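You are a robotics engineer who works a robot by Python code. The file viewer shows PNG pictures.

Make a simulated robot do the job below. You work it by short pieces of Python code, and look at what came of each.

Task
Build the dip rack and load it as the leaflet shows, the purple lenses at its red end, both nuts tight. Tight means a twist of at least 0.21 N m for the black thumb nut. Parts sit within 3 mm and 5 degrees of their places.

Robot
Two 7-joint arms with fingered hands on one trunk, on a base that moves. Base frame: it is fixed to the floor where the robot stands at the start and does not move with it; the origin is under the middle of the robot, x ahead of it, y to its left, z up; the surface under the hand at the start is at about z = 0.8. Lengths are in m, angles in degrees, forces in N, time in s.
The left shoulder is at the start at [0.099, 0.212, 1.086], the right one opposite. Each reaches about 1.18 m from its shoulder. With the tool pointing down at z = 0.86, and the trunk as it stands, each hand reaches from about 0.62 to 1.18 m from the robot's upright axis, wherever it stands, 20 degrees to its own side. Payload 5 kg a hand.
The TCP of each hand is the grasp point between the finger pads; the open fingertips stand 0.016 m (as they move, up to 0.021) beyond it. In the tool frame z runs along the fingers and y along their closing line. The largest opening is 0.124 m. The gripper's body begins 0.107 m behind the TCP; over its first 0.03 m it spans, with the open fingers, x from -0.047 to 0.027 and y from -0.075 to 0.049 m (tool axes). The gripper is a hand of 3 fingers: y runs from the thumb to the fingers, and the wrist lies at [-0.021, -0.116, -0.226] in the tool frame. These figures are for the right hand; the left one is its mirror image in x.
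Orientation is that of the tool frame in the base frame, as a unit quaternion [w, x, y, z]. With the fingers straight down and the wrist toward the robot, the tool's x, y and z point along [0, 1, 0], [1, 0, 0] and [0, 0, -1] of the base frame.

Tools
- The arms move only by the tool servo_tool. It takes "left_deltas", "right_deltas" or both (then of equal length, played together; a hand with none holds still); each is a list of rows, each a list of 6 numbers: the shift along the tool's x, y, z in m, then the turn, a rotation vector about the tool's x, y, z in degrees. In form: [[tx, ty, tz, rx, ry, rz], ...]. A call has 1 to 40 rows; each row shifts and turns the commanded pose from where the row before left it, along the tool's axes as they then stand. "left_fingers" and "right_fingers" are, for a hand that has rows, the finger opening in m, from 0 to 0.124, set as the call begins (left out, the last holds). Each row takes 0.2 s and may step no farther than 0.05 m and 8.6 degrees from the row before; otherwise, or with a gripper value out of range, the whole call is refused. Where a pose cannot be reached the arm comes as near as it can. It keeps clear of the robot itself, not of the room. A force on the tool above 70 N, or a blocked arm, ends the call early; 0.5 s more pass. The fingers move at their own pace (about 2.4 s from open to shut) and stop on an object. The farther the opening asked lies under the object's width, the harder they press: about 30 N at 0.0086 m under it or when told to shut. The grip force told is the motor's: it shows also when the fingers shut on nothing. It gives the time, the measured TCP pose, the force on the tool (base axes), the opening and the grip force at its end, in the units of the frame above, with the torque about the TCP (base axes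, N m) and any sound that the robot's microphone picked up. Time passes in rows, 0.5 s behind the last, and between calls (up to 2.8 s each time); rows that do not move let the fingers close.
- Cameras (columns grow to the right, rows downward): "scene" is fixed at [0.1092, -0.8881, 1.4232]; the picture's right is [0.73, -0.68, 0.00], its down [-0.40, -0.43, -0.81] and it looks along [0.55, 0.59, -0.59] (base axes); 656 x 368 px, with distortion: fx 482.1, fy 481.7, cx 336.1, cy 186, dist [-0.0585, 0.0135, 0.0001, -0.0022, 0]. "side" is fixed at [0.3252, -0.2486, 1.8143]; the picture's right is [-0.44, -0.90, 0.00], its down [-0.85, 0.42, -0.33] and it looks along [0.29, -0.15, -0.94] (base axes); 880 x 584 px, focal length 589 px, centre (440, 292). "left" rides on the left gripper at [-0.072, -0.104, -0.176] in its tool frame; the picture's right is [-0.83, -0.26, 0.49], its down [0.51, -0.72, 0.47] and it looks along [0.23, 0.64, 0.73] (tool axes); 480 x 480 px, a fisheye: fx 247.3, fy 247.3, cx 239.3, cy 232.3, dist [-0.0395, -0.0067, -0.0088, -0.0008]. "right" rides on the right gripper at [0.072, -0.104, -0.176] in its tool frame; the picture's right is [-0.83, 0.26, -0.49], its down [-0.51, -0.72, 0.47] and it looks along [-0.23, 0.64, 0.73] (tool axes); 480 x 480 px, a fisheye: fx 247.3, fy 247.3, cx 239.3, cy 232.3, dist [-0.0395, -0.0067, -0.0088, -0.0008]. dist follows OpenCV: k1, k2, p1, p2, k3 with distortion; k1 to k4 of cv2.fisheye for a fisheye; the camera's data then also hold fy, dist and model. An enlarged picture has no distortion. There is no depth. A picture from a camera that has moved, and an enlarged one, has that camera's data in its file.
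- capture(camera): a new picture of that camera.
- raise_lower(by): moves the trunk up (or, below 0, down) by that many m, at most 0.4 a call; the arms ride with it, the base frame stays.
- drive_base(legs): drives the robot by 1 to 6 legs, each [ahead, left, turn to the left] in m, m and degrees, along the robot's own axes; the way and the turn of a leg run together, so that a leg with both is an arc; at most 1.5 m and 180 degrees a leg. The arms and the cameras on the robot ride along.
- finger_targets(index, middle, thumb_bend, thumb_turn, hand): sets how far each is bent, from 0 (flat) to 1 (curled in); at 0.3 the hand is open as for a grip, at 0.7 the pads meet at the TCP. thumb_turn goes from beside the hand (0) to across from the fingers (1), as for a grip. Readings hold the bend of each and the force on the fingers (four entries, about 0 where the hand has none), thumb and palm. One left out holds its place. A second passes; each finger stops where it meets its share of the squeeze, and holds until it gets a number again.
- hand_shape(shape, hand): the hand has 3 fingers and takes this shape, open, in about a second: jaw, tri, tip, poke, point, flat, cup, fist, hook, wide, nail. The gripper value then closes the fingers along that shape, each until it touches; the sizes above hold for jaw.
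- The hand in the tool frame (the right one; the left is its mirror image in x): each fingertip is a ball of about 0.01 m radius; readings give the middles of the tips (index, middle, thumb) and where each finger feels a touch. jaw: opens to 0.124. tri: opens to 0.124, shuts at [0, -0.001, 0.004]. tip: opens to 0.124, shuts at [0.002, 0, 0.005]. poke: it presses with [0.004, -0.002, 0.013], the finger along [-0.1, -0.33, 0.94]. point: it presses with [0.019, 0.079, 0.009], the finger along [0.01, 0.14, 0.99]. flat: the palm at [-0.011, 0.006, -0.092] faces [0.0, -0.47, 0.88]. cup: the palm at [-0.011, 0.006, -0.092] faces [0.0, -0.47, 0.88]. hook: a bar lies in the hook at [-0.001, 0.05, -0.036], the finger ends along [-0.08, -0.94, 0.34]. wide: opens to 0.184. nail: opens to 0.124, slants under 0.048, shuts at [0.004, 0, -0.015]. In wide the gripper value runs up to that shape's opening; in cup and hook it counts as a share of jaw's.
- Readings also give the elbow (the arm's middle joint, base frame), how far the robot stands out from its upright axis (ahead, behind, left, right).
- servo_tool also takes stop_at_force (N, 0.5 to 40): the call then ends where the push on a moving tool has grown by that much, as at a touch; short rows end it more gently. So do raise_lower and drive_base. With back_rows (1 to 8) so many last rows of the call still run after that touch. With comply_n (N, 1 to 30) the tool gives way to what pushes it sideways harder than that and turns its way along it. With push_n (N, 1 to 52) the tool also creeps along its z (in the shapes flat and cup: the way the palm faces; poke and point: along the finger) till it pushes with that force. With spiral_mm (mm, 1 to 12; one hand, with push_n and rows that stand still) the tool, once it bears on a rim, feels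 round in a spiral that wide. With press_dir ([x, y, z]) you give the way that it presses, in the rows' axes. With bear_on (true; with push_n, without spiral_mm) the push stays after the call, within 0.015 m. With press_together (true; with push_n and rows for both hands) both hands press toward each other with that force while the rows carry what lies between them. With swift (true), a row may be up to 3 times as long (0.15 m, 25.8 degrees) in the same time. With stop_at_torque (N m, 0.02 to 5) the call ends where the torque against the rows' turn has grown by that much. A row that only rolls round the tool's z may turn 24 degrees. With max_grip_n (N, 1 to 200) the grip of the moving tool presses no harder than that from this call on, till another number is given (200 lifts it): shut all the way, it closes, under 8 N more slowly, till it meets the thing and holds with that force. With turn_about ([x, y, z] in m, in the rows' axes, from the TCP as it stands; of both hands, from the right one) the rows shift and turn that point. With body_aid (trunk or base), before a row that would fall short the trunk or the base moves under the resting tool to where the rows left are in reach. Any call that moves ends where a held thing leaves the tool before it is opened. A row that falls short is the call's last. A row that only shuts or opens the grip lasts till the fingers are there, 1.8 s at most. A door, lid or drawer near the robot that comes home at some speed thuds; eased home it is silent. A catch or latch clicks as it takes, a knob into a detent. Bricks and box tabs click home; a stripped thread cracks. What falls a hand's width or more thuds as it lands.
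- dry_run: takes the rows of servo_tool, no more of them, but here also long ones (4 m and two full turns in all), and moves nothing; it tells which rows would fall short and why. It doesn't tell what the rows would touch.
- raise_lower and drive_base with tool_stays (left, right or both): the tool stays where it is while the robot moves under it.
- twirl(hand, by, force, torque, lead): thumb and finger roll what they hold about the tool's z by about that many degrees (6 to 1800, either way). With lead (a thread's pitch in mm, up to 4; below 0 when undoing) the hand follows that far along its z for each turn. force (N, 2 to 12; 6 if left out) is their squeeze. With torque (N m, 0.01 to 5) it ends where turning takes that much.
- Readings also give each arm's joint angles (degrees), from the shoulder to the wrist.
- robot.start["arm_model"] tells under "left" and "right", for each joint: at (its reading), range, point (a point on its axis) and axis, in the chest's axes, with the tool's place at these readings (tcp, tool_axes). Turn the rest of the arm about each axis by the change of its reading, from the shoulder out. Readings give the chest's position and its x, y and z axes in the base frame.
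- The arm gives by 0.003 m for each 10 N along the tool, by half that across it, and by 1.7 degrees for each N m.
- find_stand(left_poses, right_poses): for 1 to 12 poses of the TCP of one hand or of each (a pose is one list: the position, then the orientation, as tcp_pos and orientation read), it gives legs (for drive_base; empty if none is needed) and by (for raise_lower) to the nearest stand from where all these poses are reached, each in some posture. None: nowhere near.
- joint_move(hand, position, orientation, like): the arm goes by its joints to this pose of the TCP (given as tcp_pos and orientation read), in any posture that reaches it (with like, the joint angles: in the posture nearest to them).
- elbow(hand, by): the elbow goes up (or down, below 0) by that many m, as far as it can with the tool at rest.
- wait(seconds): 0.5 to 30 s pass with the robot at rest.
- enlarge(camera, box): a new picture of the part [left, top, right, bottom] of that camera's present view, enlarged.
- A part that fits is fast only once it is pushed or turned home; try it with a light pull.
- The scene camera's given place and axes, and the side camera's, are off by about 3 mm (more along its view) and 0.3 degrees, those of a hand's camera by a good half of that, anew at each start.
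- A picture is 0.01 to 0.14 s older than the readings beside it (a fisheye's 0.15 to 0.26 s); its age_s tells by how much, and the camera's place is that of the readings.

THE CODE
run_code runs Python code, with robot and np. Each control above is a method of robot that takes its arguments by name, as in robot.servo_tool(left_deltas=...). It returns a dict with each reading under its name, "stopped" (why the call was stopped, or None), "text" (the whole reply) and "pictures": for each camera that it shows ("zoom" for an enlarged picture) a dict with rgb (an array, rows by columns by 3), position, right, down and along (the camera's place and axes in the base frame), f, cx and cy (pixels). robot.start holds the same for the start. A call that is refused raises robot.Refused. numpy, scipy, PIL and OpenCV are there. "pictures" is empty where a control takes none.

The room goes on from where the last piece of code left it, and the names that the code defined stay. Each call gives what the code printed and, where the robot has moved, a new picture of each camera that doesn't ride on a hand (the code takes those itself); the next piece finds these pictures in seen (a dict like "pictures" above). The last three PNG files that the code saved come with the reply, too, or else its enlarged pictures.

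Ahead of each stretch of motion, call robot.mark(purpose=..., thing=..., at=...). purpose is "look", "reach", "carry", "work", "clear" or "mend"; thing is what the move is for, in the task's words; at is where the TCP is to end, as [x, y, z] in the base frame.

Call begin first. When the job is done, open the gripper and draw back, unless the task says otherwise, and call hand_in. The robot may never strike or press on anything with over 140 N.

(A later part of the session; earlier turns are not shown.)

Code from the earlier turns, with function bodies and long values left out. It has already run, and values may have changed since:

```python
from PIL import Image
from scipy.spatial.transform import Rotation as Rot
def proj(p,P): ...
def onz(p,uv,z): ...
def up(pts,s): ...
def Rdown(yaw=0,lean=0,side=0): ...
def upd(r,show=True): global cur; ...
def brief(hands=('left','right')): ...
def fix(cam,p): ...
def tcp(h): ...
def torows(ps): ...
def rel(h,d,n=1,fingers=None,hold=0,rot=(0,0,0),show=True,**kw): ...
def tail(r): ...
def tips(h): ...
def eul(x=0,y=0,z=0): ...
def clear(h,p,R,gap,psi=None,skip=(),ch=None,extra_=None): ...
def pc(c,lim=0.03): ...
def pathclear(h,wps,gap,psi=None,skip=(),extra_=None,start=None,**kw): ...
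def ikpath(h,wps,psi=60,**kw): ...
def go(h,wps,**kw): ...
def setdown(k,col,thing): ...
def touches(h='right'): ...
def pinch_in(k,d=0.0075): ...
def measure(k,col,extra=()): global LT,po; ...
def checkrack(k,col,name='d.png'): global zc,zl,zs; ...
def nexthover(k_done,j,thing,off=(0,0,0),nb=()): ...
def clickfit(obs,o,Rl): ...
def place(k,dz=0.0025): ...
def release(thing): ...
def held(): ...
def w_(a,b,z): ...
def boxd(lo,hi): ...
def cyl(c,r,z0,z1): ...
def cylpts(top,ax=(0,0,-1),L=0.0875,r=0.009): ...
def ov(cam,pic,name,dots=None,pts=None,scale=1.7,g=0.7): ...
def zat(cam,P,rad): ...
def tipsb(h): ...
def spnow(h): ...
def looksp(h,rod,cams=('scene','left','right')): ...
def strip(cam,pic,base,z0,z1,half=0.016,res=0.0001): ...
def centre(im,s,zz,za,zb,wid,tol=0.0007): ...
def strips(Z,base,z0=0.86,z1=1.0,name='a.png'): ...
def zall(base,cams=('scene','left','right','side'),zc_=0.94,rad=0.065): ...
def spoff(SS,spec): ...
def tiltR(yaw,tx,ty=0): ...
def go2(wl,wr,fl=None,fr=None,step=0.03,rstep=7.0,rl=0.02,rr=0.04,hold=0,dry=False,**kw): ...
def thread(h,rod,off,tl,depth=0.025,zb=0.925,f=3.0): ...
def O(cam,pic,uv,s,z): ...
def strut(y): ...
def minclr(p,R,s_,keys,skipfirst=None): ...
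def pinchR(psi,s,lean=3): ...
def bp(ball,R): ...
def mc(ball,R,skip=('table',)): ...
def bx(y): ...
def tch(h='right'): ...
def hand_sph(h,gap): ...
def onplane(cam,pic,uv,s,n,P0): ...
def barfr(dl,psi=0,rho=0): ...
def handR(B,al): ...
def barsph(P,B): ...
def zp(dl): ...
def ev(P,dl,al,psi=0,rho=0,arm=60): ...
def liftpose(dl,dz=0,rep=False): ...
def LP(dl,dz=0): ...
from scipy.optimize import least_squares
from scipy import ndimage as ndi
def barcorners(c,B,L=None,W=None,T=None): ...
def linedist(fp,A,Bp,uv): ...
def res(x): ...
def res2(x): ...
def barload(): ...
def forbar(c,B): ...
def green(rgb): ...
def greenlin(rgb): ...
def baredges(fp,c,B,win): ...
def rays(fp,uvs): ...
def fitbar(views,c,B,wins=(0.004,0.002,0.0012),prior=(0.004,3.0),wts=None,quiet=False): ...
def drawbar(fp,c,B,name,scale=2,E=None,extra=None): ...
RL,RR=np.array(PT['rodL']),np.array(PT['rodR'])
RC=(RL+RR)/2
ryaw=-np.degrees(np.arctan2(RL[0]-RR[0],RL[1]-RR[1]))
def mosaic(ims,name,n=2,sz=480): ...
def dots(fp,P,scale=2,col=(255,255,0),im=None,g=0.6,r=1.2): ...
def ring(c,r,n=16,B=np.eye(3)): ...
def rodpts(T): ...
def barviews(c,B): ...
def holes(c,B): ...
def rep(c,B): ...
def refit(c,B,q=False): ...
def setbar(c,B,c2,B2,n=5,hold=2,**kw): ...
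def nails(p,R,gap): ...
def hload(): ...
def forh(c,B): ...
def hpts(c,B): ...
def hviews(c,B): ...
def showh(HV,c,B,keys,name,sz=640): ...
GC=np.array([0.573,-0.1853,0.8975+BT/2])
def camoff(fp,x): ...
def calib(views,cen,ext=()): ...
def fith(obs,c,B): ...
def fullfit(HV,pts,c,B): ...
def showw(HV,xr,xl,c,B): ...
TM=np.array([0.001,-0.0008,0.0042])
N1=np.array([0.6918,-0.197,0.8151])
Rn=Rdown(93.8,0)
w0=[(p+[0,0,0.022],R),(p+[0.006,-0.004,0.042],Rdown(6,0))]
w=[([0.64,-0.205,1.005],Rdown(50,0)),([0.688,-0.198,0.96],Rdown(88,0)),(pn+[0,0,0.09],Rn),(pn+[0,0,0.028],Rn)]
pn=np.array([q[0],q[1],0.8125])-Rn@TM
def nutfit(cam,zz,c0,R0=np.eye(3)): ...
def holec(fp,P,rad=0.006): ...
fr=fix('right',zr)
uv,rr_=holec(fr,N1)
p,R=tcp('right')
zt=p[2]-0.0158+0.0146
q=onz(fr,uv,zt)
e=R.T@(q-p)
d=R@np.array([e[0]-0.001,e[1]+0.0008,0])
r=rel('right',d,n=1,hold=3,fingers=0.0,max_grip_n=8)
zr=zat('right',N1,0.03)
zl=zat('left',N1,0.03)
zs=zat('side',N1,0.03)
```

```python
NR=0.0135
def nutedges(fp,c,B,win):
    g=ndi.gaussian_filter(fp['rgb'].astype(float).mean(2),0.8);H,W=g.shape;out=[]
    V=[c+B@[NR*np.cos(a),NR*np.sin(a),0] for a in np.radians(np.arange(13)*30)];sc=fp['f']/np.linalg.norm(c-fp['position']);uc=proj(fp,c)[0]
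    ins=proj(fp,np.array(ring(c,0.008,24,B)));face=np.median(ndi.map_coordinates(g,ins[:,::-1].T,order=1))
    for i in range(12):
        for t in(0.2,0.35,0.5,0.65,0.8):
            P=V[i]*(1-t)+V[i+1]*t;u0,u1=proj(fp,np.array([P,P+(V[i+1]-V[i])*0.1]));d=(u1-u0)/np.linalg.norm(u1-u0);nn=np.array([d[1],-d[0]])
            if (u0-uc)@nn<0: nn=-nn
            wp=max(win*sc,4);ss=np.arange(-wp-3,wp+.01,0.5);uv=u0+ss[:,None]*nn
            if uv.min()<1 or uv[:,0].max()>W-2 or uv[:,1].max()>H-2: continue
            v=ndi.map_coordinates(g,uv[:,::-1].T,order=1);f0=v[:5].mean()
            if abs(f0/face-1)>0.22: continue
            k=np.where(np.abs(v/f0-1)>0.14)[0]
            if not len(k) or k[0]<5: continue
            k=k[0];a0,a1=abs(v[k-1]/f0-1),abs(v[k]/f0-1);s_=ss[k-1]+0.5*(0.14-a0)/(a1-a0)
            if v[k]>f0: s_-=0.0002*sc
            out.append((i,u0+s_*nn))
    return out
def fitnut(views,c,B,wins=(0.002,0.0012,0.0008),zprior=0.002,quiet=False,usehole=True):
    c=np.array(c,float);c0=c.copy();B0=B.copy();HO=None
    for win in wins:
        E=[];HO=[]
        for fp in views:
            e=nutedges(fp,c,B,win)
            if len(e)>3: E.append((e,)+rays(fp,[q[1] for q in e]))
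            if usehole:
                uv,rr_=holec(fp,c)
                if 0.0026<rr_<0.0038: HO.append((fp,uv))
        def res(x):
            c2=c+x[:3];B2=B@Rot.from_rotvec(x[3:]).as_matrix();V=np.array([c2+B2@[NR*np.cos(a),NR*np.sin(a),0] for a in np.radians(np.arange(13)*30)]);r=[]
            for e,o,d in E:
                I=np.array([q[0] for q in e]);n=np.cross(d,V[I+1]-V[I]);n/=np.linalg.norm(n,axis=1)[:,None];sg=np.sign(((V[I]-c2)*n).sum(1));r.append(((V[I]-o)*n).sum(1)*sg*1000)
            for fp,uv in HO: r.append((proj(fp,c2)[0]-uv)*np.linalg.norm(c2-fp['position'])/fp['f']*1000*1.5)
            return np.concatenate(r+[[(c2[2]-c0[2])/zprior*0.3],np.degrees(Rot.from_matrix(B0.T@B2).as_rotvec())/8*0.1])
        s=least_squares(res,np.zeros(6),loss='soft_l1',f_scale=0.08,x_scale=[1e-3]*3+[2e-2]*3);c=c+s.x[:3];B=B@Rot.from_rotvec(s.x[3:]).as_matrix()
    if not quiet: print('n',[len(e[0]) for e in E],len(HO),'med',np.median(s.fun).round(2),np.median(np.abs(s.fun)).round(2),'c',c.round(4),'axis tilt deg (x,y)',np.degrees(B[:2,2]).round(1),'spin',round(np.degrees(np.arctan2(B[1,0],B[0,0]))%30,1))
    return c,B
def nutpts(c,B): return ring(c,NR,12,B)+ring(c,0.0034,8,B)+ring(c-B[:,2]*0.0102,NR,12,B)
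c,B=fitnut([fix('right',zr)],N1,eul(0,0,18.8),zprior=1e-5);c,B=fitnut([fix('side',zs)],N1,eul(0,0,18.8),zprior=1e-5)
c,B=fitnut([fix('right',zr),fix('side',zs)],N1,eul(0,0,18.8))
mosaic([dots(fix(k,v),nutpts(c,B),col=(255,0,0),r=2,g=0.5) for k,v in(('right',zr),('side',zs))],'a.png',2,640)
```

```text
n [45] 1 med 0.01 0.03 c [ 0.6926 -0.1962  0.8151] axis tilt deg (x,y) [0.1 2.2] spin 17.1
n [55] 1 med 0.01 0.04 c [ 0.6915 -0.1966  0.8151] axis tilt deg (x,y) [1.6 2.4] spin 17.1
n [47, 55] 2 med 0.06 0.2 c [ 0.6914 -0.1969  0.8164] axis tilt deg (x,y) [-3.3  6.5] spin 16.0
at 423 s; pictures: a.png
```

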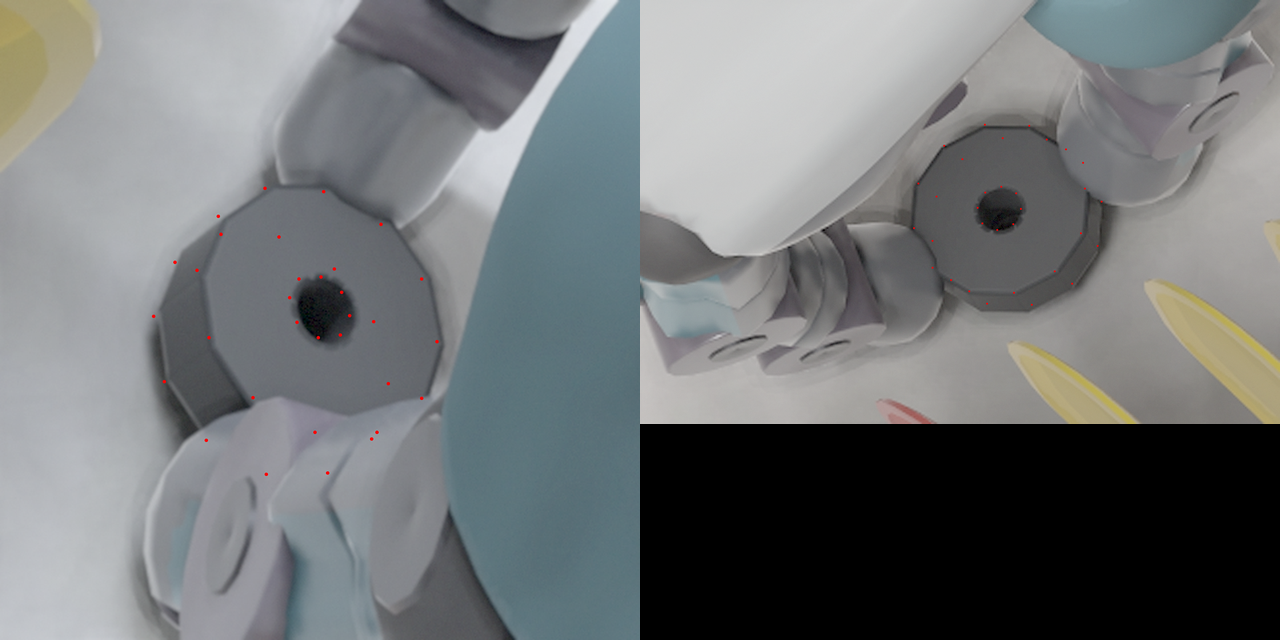

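```python
c,B=fitnut([fix('right',zr)],N1,eul(0,0,18.8),zprior=1e-5,quiet=True)
p,R=tcp('right');NT_p=R.T@(c-p);NT_R=R.T@B;print(NT_p)
NH=0.0146
def nload(): return np.array([np.r_[NT_p+[0.009*np.cos(a),0.009*np.sin(a),0.005],0.0055] for a in np.linspace(0,6.28,9)]+[np.r_[NT_p+[0,0,0.010],0.005]])
Rr=Rdown(28,0);pr=RR+[0,0,NH+0.005]-Rr@NT_p
w=[(p+[0,0,0.06],R),(p+[-0.004,-0.012,0.125],Rdown(88,0)),([0.62,-0.315,0.975],Rdown(45,0)),(pr+[0,0,0.022],Rr),(pr,Rr)]
pathclear('right',w,0.026,80,skip=('table',),extra_=nload(),round_=0.04);print(ikpath('right',w,80,round_=0.04))
robot.mark(purpose='carry',thing='black thumb nut',at=(pr-[0,0,0.005]).round(4).tolist())
r=go('right',w,step=0.028,round_=0.04,hold=3);tips('right');tch()
p,R=tcp('right');c=p+R@NT_p;B=R@NT_R
zr=zat('right',c-[0,0,0.012],0.035);zs=zat('side',c-[0,0,0.012],0.035);zl=zat('left',c-[0,0,0.012],0.035);zc=zat('scene',c-[0,0,0.012],0.035)
mosaic([dots(fix(k,v),rodpts(RR)[:10],im=dots(fix(k,v),nutpts(c,B),col=(255,0,0),r=2,g=0.5),col=(0,255,255),r=2) for k,v in(('right',zr),('left',zl),('side',zs),('scene',zc))],'a.png',2,640)
```

```text
[0.0008 0.0009 0.0023]
rods 2(load@34), foot 16(load@34), lenses 19(index2.8@0), bar 20(load@34), handle 22(index0.2@33), spR 27(load@34), leaflet 31(load@0), plate 31(load@0), strutL 31(load@0)
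12.681326412468934
t 427.1 stopped: None | base [-0.0309, -0.218, 0.3] chest [0.0223, -0.2158, 1.2593] 26.2
right [0.5722, -0.3235, 0.9424] [0.0, 0.516, 0.856, -0.002] F [-0.4, -0.8, -0.3] M [-0.02, 0.01, -0.02] gap 0.0228 grip 7.7 tip
    q [101.1, 56.9, -84.8, 130.9, 50.3, -65.2, 52.5] elbow [0.3237, -0.8096, 1.1808]
   >> ['left_mean force: [-0.14, 0.0, -0.23]', 'right_mean force: [-0.04, 0.11, -0.34]', 'right_touch: [[0.0005, 0.0129, 0.0053], -, [0.0011, -0.0135, 0.0022]]']
right tips tool [[0.0024, 0.02, 0.0053], [-0.0127, -0.0029, -0.0698], [-0.0003, -0.0208, 0.0027]] 
   base [[0.5888, -0.3121, 0.937], [0.5757, -0.3358, 1.0122], [0.5539, -0.3335, 0.9398]] forces [6.7, 0.0, 0.0, 0.0, 6.6, 0.1]
touch 0 [0.0005, 0.0129, 0.0053] base [ 0.5834 -0.3171  0.9371] rel ball [-0.0054 -0.005   0.    ]
touch 2 [0.0011, -0.0135, 0.0022] base [ 0.5597 -0.3288  0.9402] rel ball [0.0058 0.0046 0.0005]
at 427 s; pictures: scene, side, a.png
```

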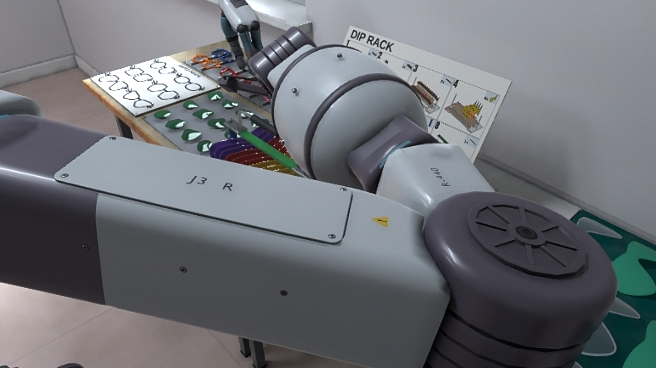

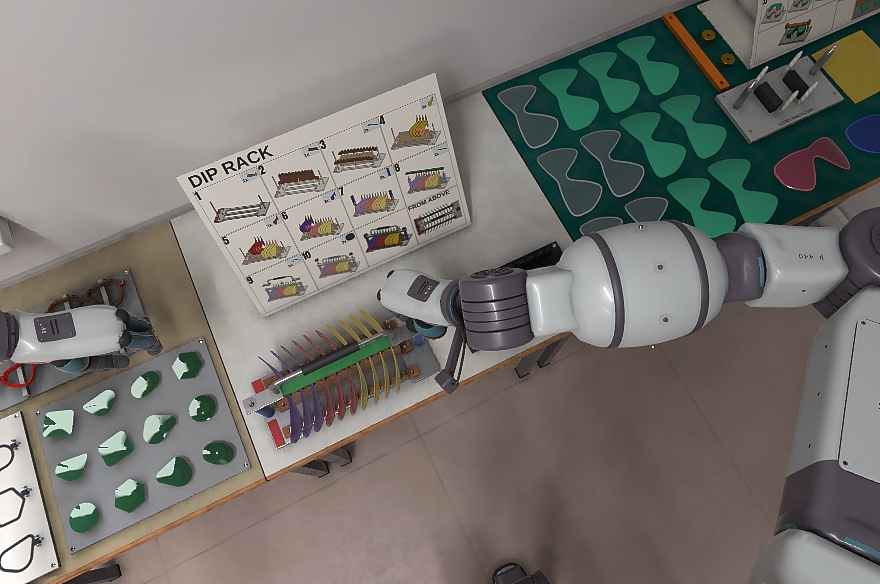

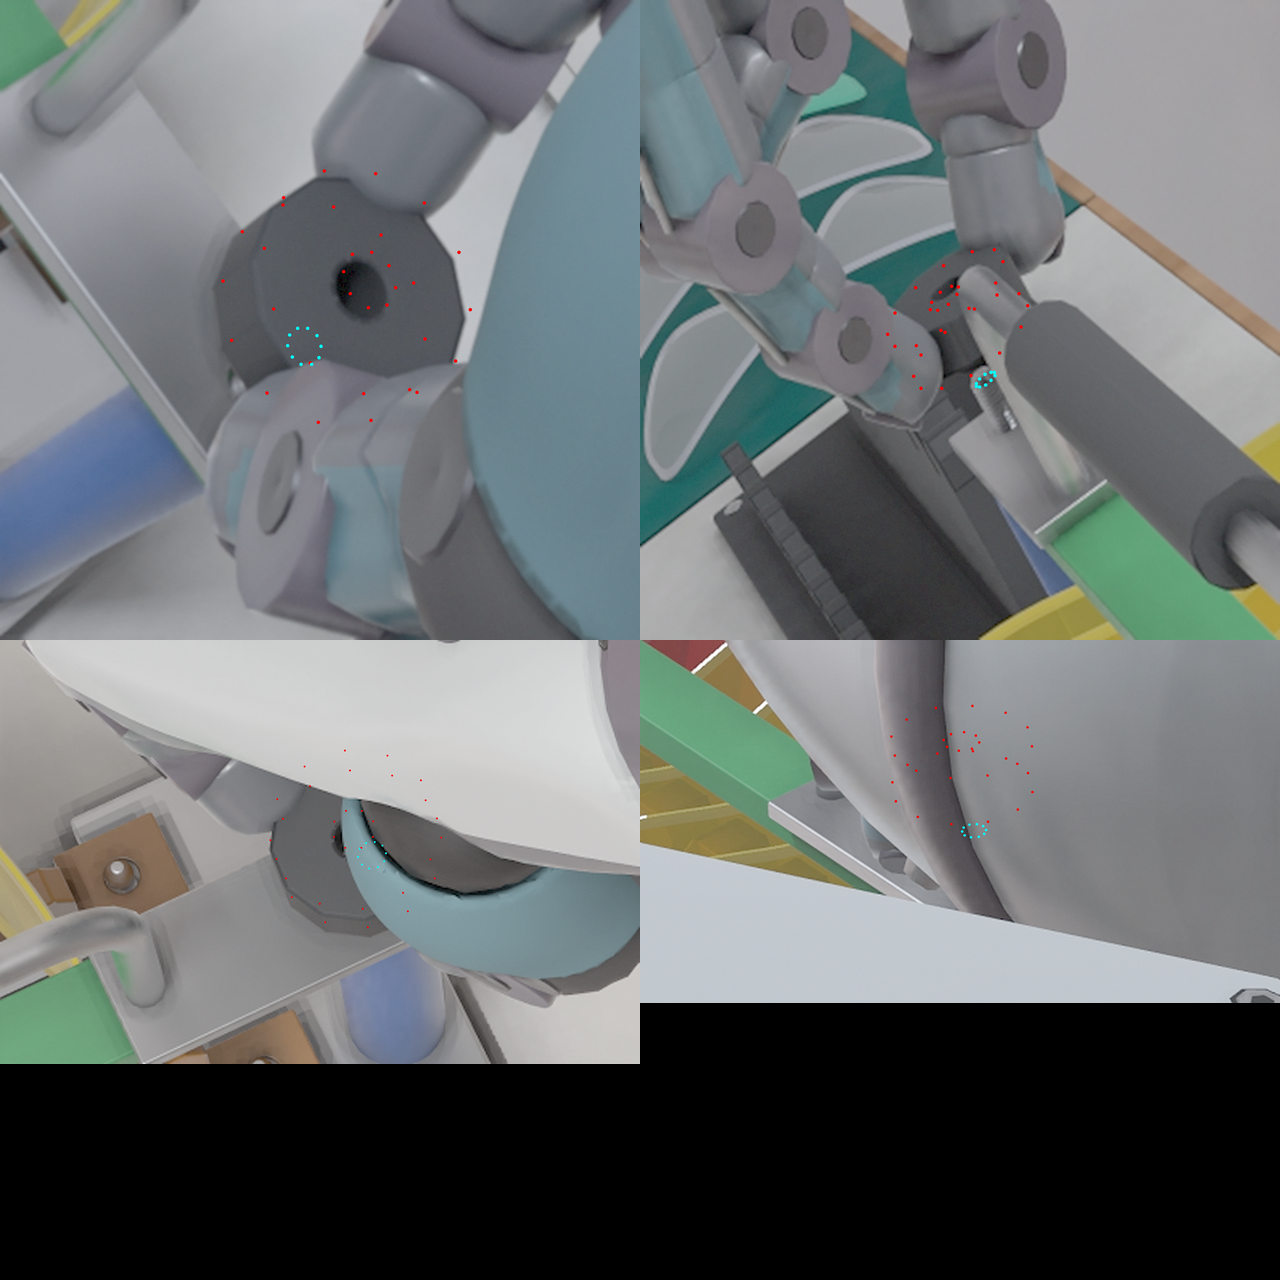

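```python
zr1=zat('right',c,0.022);zs1=zat('side',c,0.022);zl1=zat('left',c-[0,0,0.01],0.022)
gv=[fix('right',zat('right',GC+[0,y,0],0.04)) for y in(-0.065,0.0,0.06)]
xr=calib(gv,GC)
fr=camoff(fix('right',zr1),xr)
c1,B1=fitnut([fr],c,B,wins=(0.003,0.002,0.0012,0.0008),zprior=0.001)
c2,B2=fitnut([fix('side',zs1)],c1,B1,zprior=0.0002,usehole=False)
fl=fix('left',zl1)
mosaic([dots(v,rodpts(RR)[:10]+ring([RR[0],RR[1],0.909],0.003,12)+hpts(np.array([RC[0],RC[1],0.909]),barfr(0,ryaw))[10:18]+hpts(np.array([RC[0],RC[1],0.909]),barfr(0,ryaw))[28:36],im=dots(v,nutpts(c1,B1),col=(255,0,0),r=2,g=0.5),col=(0,255,255),r=2) for v in(fr,fl,fix('side',zs1),camoff(fix('right',zr),xr))],'a.png',2,640)
```

```text
cam off mm [-1.2  0.   2.7] [-0.08  0.    0.05] [82, 120, 94] 0.03
n [47] 1 med 0.01 0.2 c [ 0.5746 -0.3219  0.9372] axis tilt deg (x,y) [ 8.8 14. ] spin 2.8
n [26] 0 med -0.0 0.08 c [ 0.5703 -0.3217  0.9372] axis tilt deg (x,y) [ 11.7 -10.9] spin 11.8
at 427 s; pictures: a.png
```

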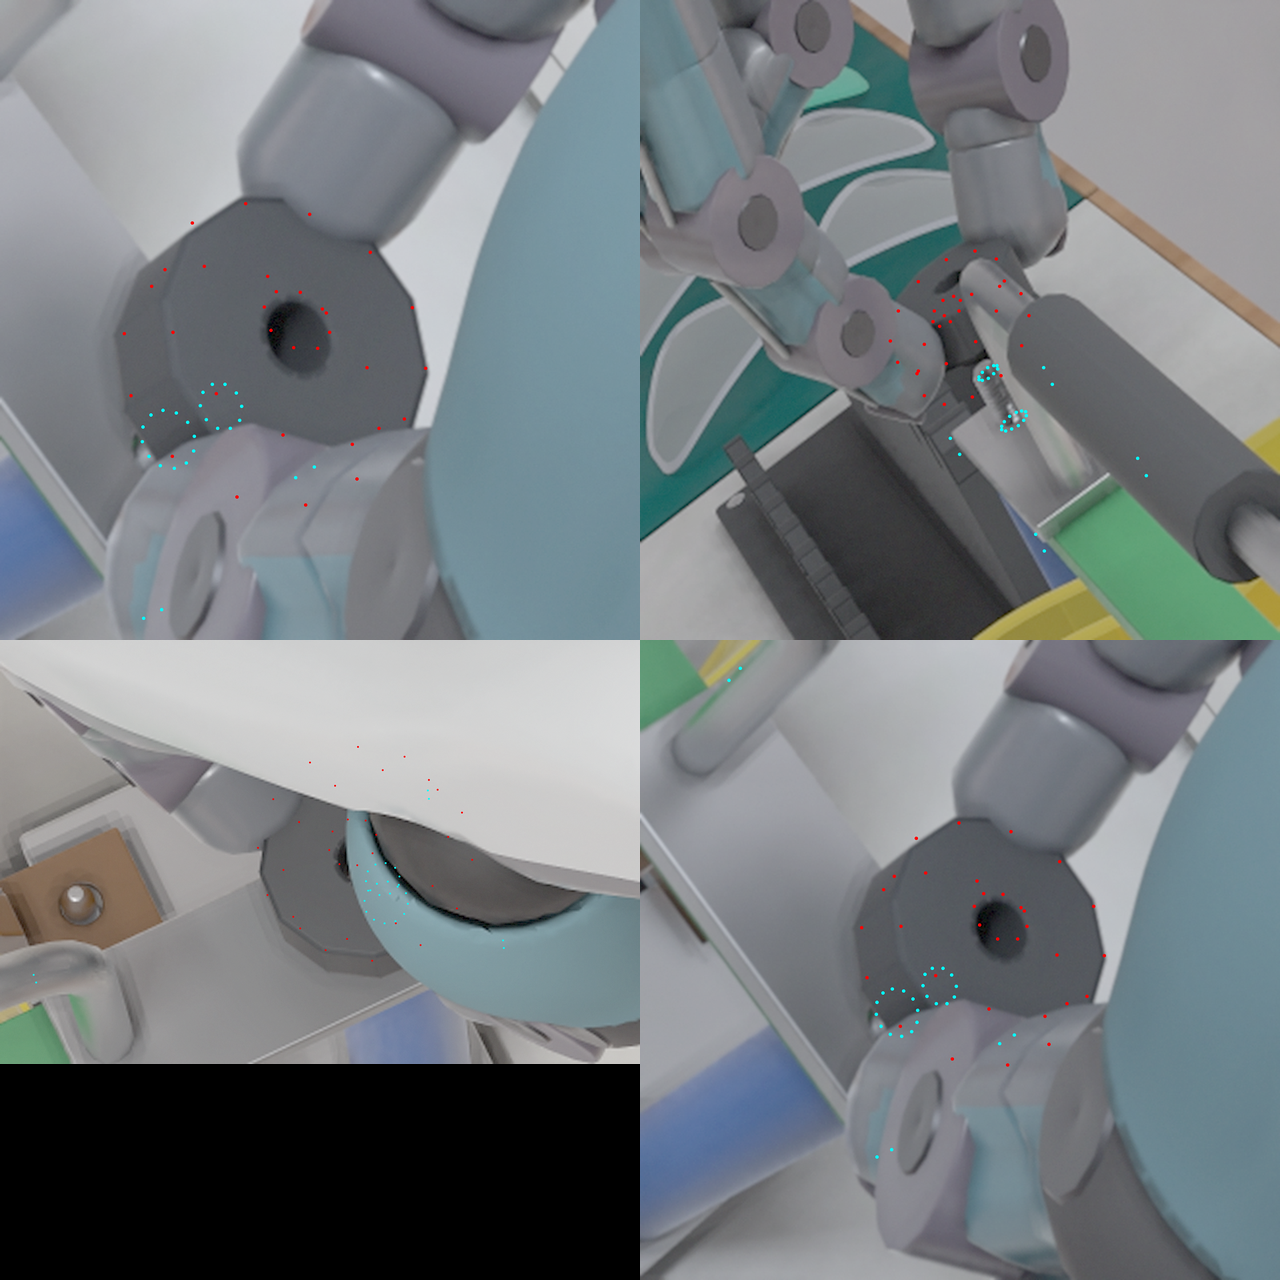

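```python
def stretch(pic,lo,hi,scale=2):
    a=pic['rgb'].astype(float);a=np.clip((a-lo)/(hi-lo),0,1)**0.8*255;im=Image.fromarray(a.astype(np.uint8));return im.resize((int(im.width*scale),int(im.height*scale)),Image.LANCZOS)
def avg(cam,P,rad,n=4):
    L=[zat(cam,P,rad) for _ in range(n)];q=dict(L[0]);q['rgb']=np.mean([x['rgb'].astype(float) for x in L],0);return q
zr1=avg('right',c,0.018);stretch(zr1,5,75).save('a.png')
zs1=avg('side',c,0.014);stretch(zs1,5,90,1.5).save('b.png')
zl1=avg('left',c-[0,0,0.01],0.02);stretch(zl1,5,110).save('c.png')
```

```text
at 427 s; pictures: a.png, b.png, c.png
```

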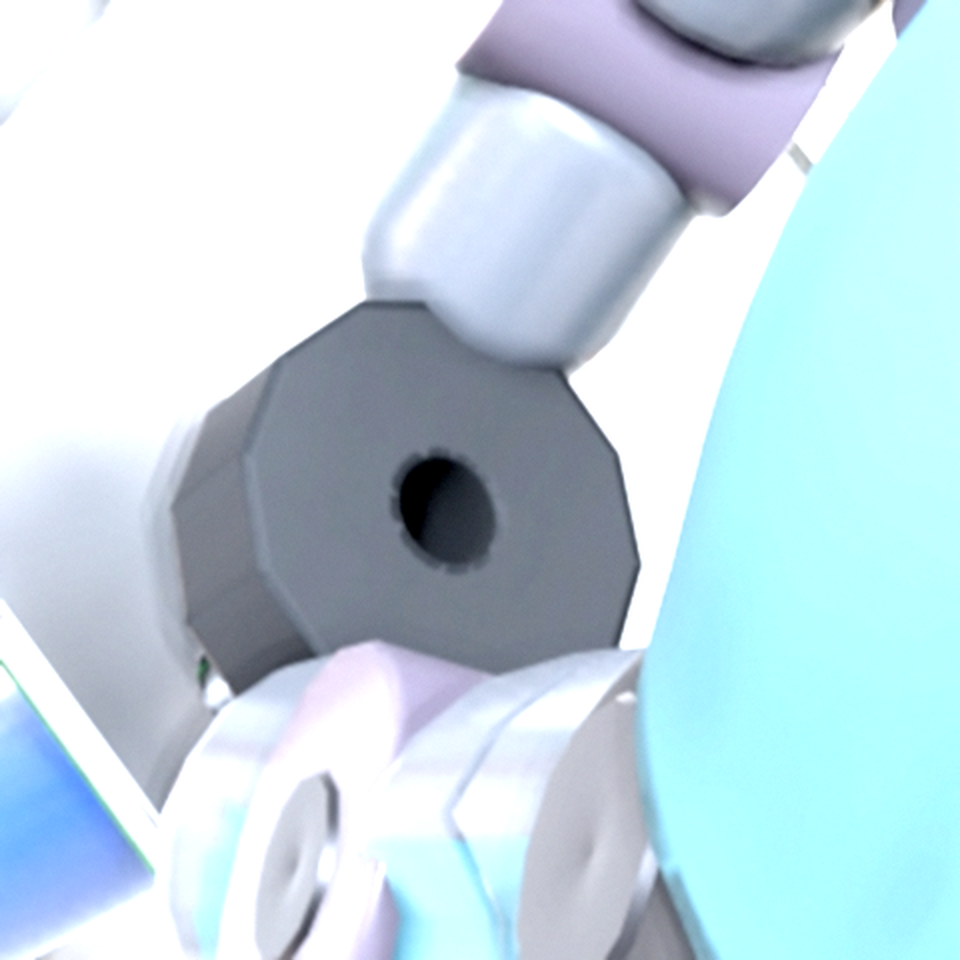

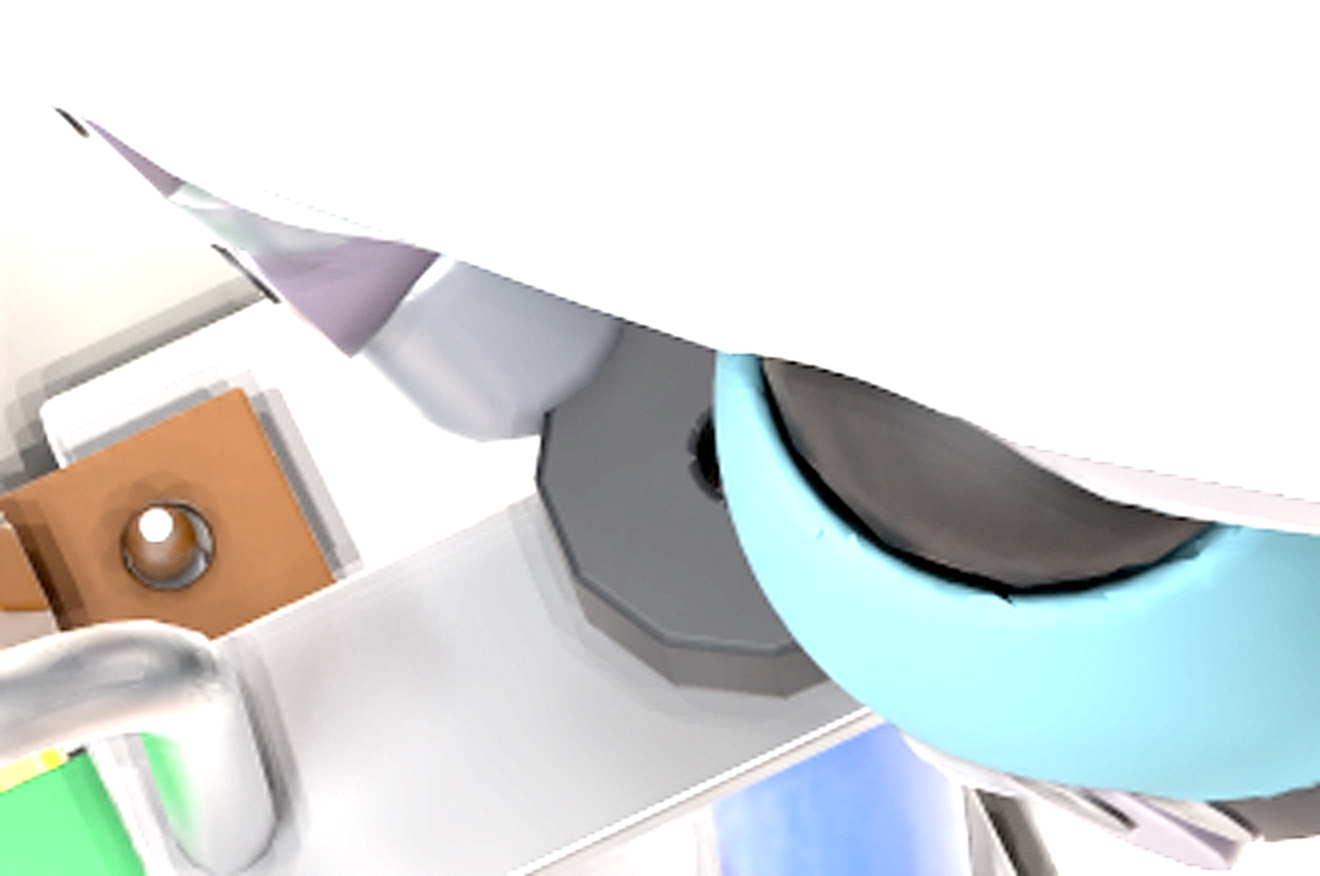

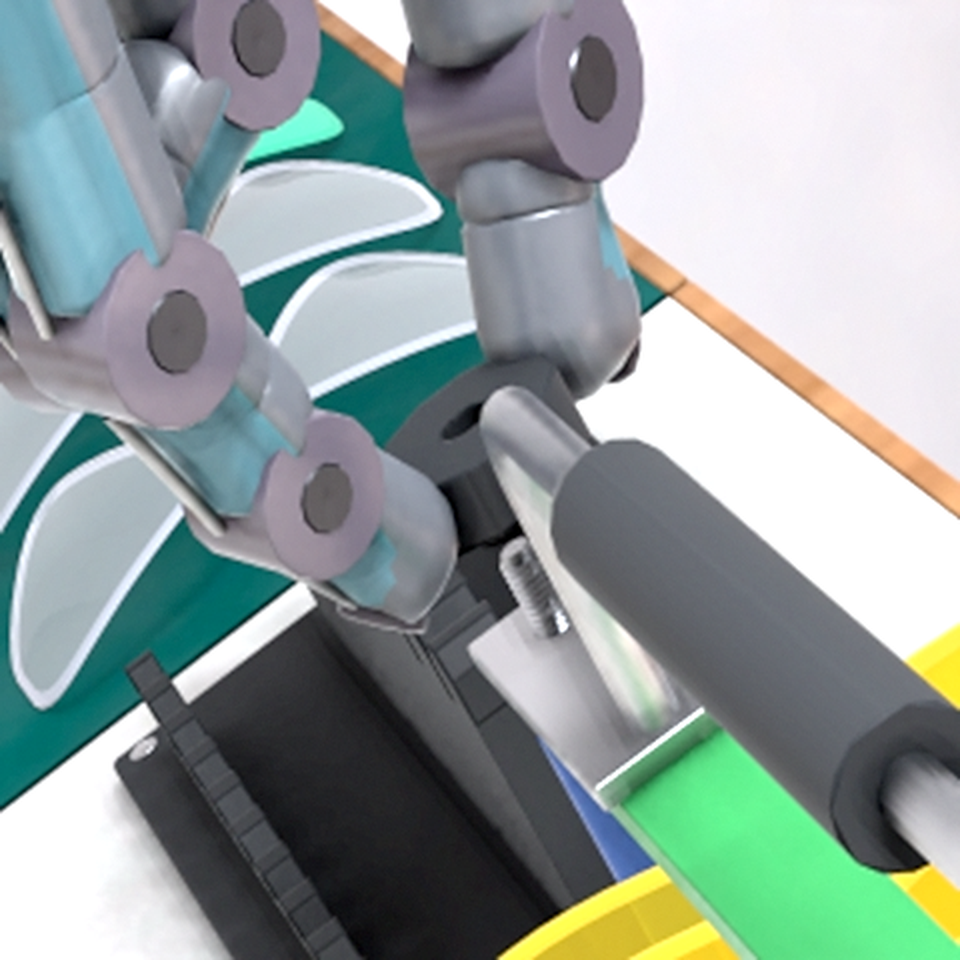

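```python
def fitnutm(obs,c,B,NRo=0.0138,H=0.0102,zp=None):
    """obs: (view, kind, uv, camera-offset sigma); kind t/b = top/bottom corner, h = hole"""
    ks=sorted({id(o[0]) for o in obs});c=np.array(c,float);off=np.zeros((len(ks),3));sig={id(o[0]):o[3] for o in obs}
    def model(c,B,kind): return np.array([c]) if kind=='h' else np.array(ring(c-(B[:,2]*H if kind=='b' else 0),NRo,12,B))
    best_=None
    for sp in(-10,0,10):
        def res(x):
            c2=c+x[:3];B2=B@eul(0,0,sp)@Rot.from_rotvec(x[3:6]).as_matrix();r=[]
            for v,kind,uv,_ in obs:
                P=model(c2,B2,kind)+x[6+3*ks.index(id(v)):9+3*ks.index(id(v))];d=proj(v,P)-np.array(uv);r.append(d[np.linalg.norm(d,axis=1).argmin()]*np.linalg.norm(c2-v['position'])/v['f']*1000)
            r+=[x[6+3*i:9+3*i]/sig[k]*0.1 for i,k in enumerate(ks)]
            if zp: r.append([(c2[2]-zp[0])/zp[1]*0.1])
            return np.concatenate(r)
        s=least_squares(res,np.zeros(6+3*len(ks)),loss='soft_l1',f_scale=0.2,x_scale=1e-3)
        if best_ is None or s.cost<best_[0].cost: best_=(s,sp)
    s,sp=best_;c2=c+s.x[:3];B2=B@eul(0,0,sp)@Rot.from_rotvec(s.x[3:6]).as_matrix()
    print('res',s.fun.round(1));print('c',c2.round(4),'tilt',np.degrees(B2[:2,2]).round(1),'cam offs',(s.x[6:]*1000).round(1))
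    return c2,B2
vr,vs,vl=camoff(fix('right',zr1),xr),fix('side',zs1),fix('left',zl1)
obs=[(vr,'t',up(u,2),0.001) for u in[(364,301),(279,358),(247,456),(263,570),(639,567),(618,455)]]+[(vr,'b',up(u,2),0.001) for u in[(208,413),(173,509),(189,622)]]+[(vr,'h',up((446,511),2),0.001)]
obs+=[(vs,'t',up(u,1.5),0.0001) for u in[(537,482),(578,580),(668,646),(772,648)]]+[(vs,'b',up(u,1.5),0.0001) for u in[(584,617),(674,684),(783,696)]]
# the left camera is tied to the rod tip it sees in the same picture
dl_=np.array(up((519,554),2))-proj(vl,RR)[0];print('left cam shift px',dl_)
obs+=[(vl,'h',np.array(up((468,420),2))-dl_,0.0003)]
c1,B1=fitnutm(obs,c+[-0.001,0,0],B)
print('hub bottom off mm',((c1-B1[:,2]*NH-RR)*1000).round(1));print('tips rel top',((tipsb('right')[[0,2]]-c1)@B1).round(4))
```

```text
left cam shift px [-1.4935 -1.7163]
res [-0.1  0.2  0.3 -0.1 -0.1 -0.  -0.   0.2  0.  -0.2 -0.  -0.1  0.2 -0.  -0.  -0.  -0.1  0.1  0.1 -0.  -0.  -0.2 -0.  -0.1 -0.2 -0.2  0.2  0.5  0.2
  0.2 -0.   0.  -0.1  0.1 -0.   0.   0.  -0.1 -0.  -0.1  0.  -0.   0.   0.   0. ]
c [ 0.5709 -0.322   0.9407] tilt [-0.   0.2] cam offs [ 0.2 -1.  -0.1 -0.2  0.  -0.   0.   0.   0. ]
hub bottom off mm [-1.9  2.8  5.5]
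tips rel top [[ 0.0044  0.0199 -0.0036]
 [-0.0027 -0.0204 -0.001 ]]
at 427 s; pictures: none, as the robot has not moved
```

```python
d=np.array([0.0019,-0.0028,-0.0037])
r=rel('right',d,n=3,hold=3,show=False);c=c1+d;B=B1
xr=calib([fix('right',zat('right',GC+[0,y,0],0.04)) for y in(-0.065,0.0,0.06)],GC)
zr1=avg('right',c,0.018);zs1=avg('side',c,0.014);zl1=avg('left',c-[0,0,0.01],0.02)
vr,vs,vl=camoff(fix('right',zr1),xr),fix('side',zs1),fix('left',zl1)
NP_=lambda c,B:ring(c,0.0138,12,B)+[c]+ring(c-B[:,2]*0.0102,0.0138,12,B)
dots(vr,NP_(c,B),im=stretch(zr1,5,75),col=(255,0,0),r=2.5).save('a.png');dots(vs,NP_(c,B),scale=1.5,im=stretch(zs1,5,90,1.5),col=(255,0,0),r=2.5).save('b.png');dots(vl,NP_(c,B)+[RR],im=stretch(zl1,5,110),col=(255,0,0),r=2.5).save('c.png')
```

```text
cam off mm [-0.9  0.   1.3] [-0.13  0.    0.05] [79, 121, 99] 0.04
at 428 s; pictures: scene, side, a.png, b.png, c.png
```

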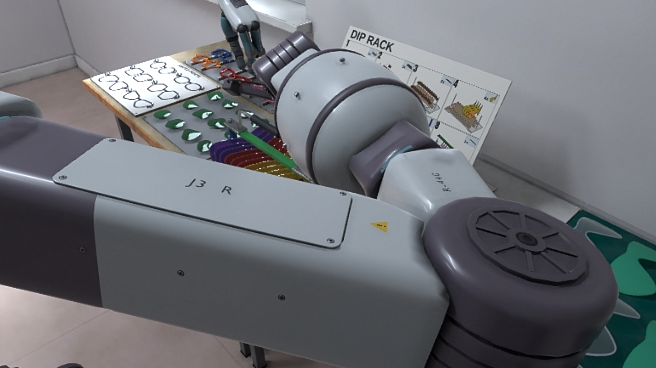

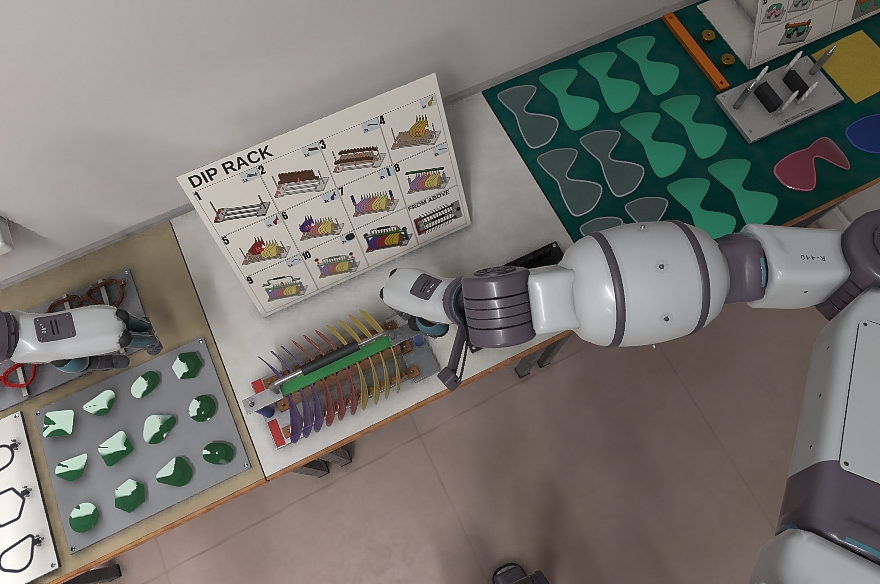

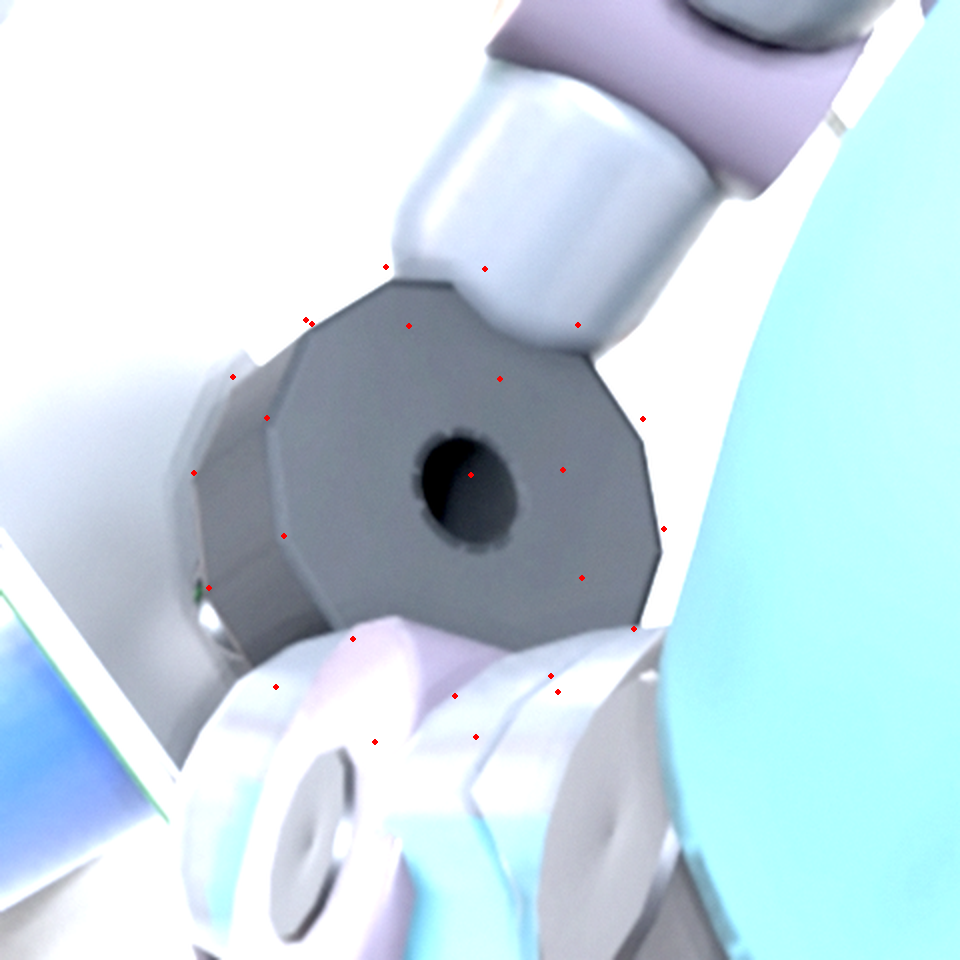

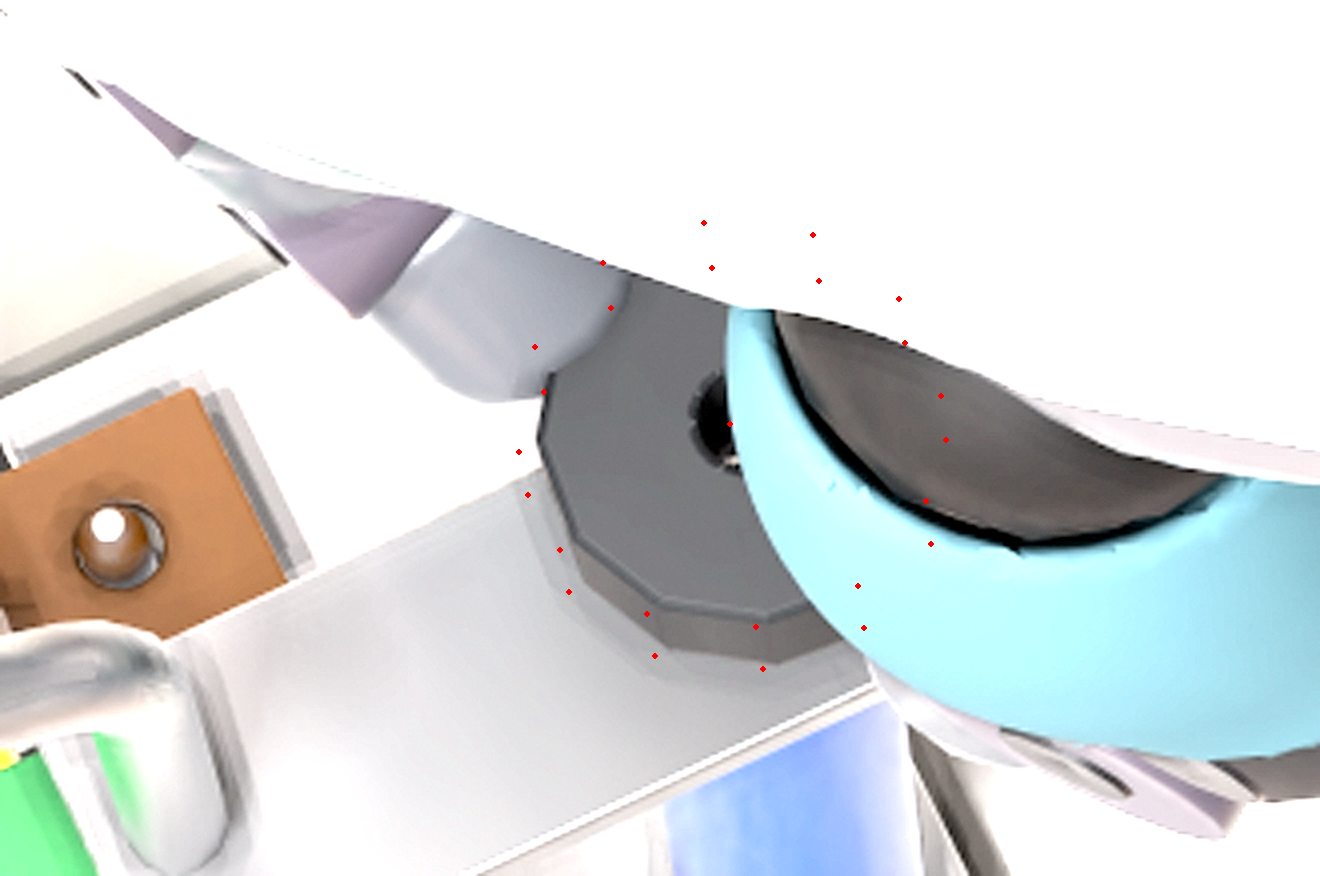

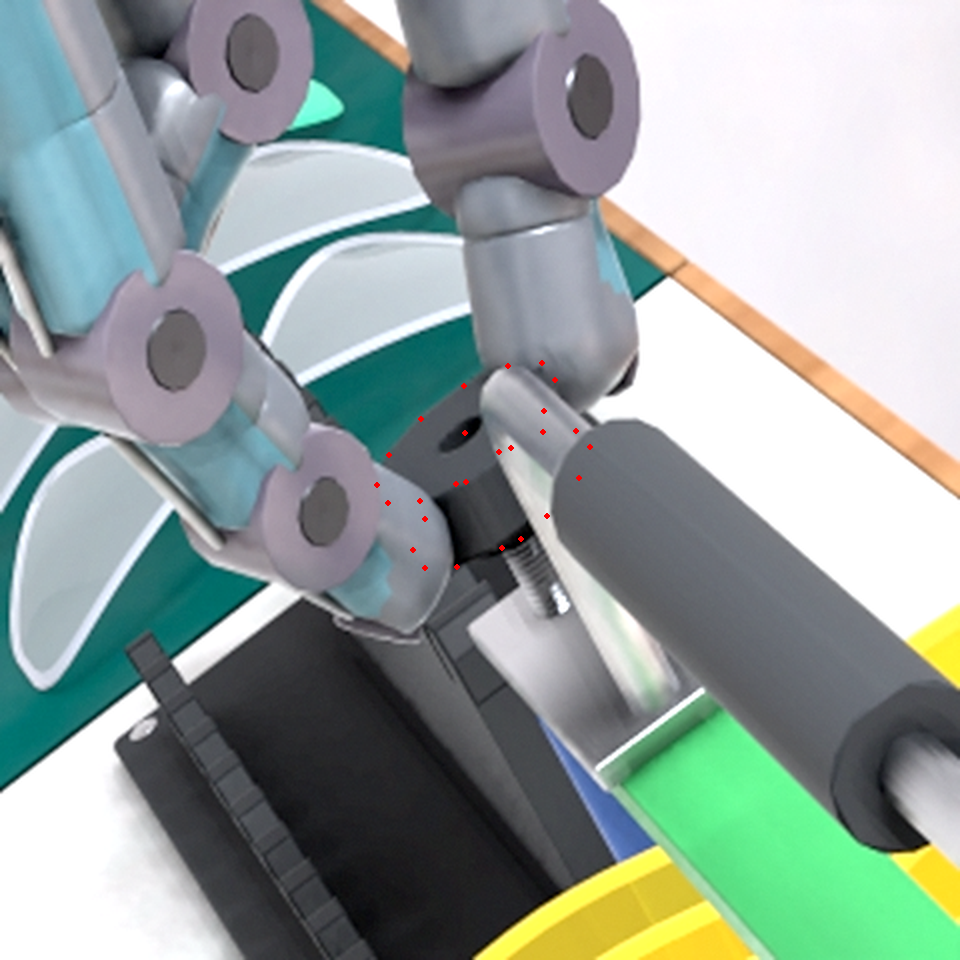

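```python
p,R=tcp('right')
ps=[(p,R),(p+[0,0.0011,0],R),(p+[0,0.0011,-0.001],R),(p+[0,0.0011,-0.003],R),(p+[0,0.0011,-0.005],R),(p+[0,0.0011,-0.007],R)]
r=robot.servo_tool(right_deltas=torows(ps),stop_at_force=2.2);upd(r,False);brief(['right']);tail(r);tips('right');tch()
dz=tcp('right')[0][2]-p[2];print('dz',dz)
c=np.array([RR[0],RR[1],c[2]+dz])
def nutlook(h,c,B,o='left'):
    zr1=avg(h,c,0.018,3);zs1=avg('side',c,0.014,3);zl1=avg(o,c-[0,0,0.01],0.02,3)
    vr,vs,vl=fix(h,zr1),fix('side',zs1),fix(o,zl1)
    dots(vr,NP_(c,B),im=stretch(zr1,5,75),col=(255,0,0),r=2.5).save('a.png');dots(vs,NP_(c,B),scale=1.5,im=stretch(zs1,5,90,1.5),col=(255,0,0),r=2.5).save('b.png');dots(vl,NP_(c,B),im=stretch(zl1,5,110),col=(255,0,0),r=2.5).save('c.png')
    return vr,vs,vl
vr,vs,vl=nutlook('right',c,B)
```

```text
t 429.8 stopped: None | base [-0.0308, -0.218, 0.3] chest [0.0223, -0.2157, 1.2593] 26.2
right [0.5736, -0.3265, 0.9316] [0.0, 0.516, 0.856, -0.003] F [0.1, 0.0, 0.0] M [0.0, 0.01, -0.01] gap 0.0233 grip 8.5 tip
    q [100.0, 57.2, -85.1, 130.4, 49.4, -64.2, 52.1] elbow [0.3191, -0.8108, 1.1734]
   >> ['right_touch: [[0.0016, 0.0128, 0.0051], -, [0.0018, -0.0131, 0.0029]]']
right tips tool [[0.0024, 0.02, 0.0053], [-0.0128, -0.0032, -0.0709], [0.0014, -0.0207, 0.0029]] 
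   base [[0.5901, -0.3151, 0.9262], [0.577, -0.3389, 1.0026], [0.5546, -0.3349, 0.9288]] forces [6.7, 0.1, 0.1, 0.1, 6.7, 0.0]
touch 0 [0.0016, 0.0128, 0.0051] base [ 0.5842 -0.3191  0.9264] rel ball [-0.006  -0.0041  0.0002]
touch 2 [0.0018, -0.0131, 0.0029] base [ 0.5612 -0.331   0.9288] rel ball [ 0.0065  0.0039 -0.    ]
dz -0.006199999999999983
at 430 s; pictures: scene, side, a.png, b.png, c.png
```

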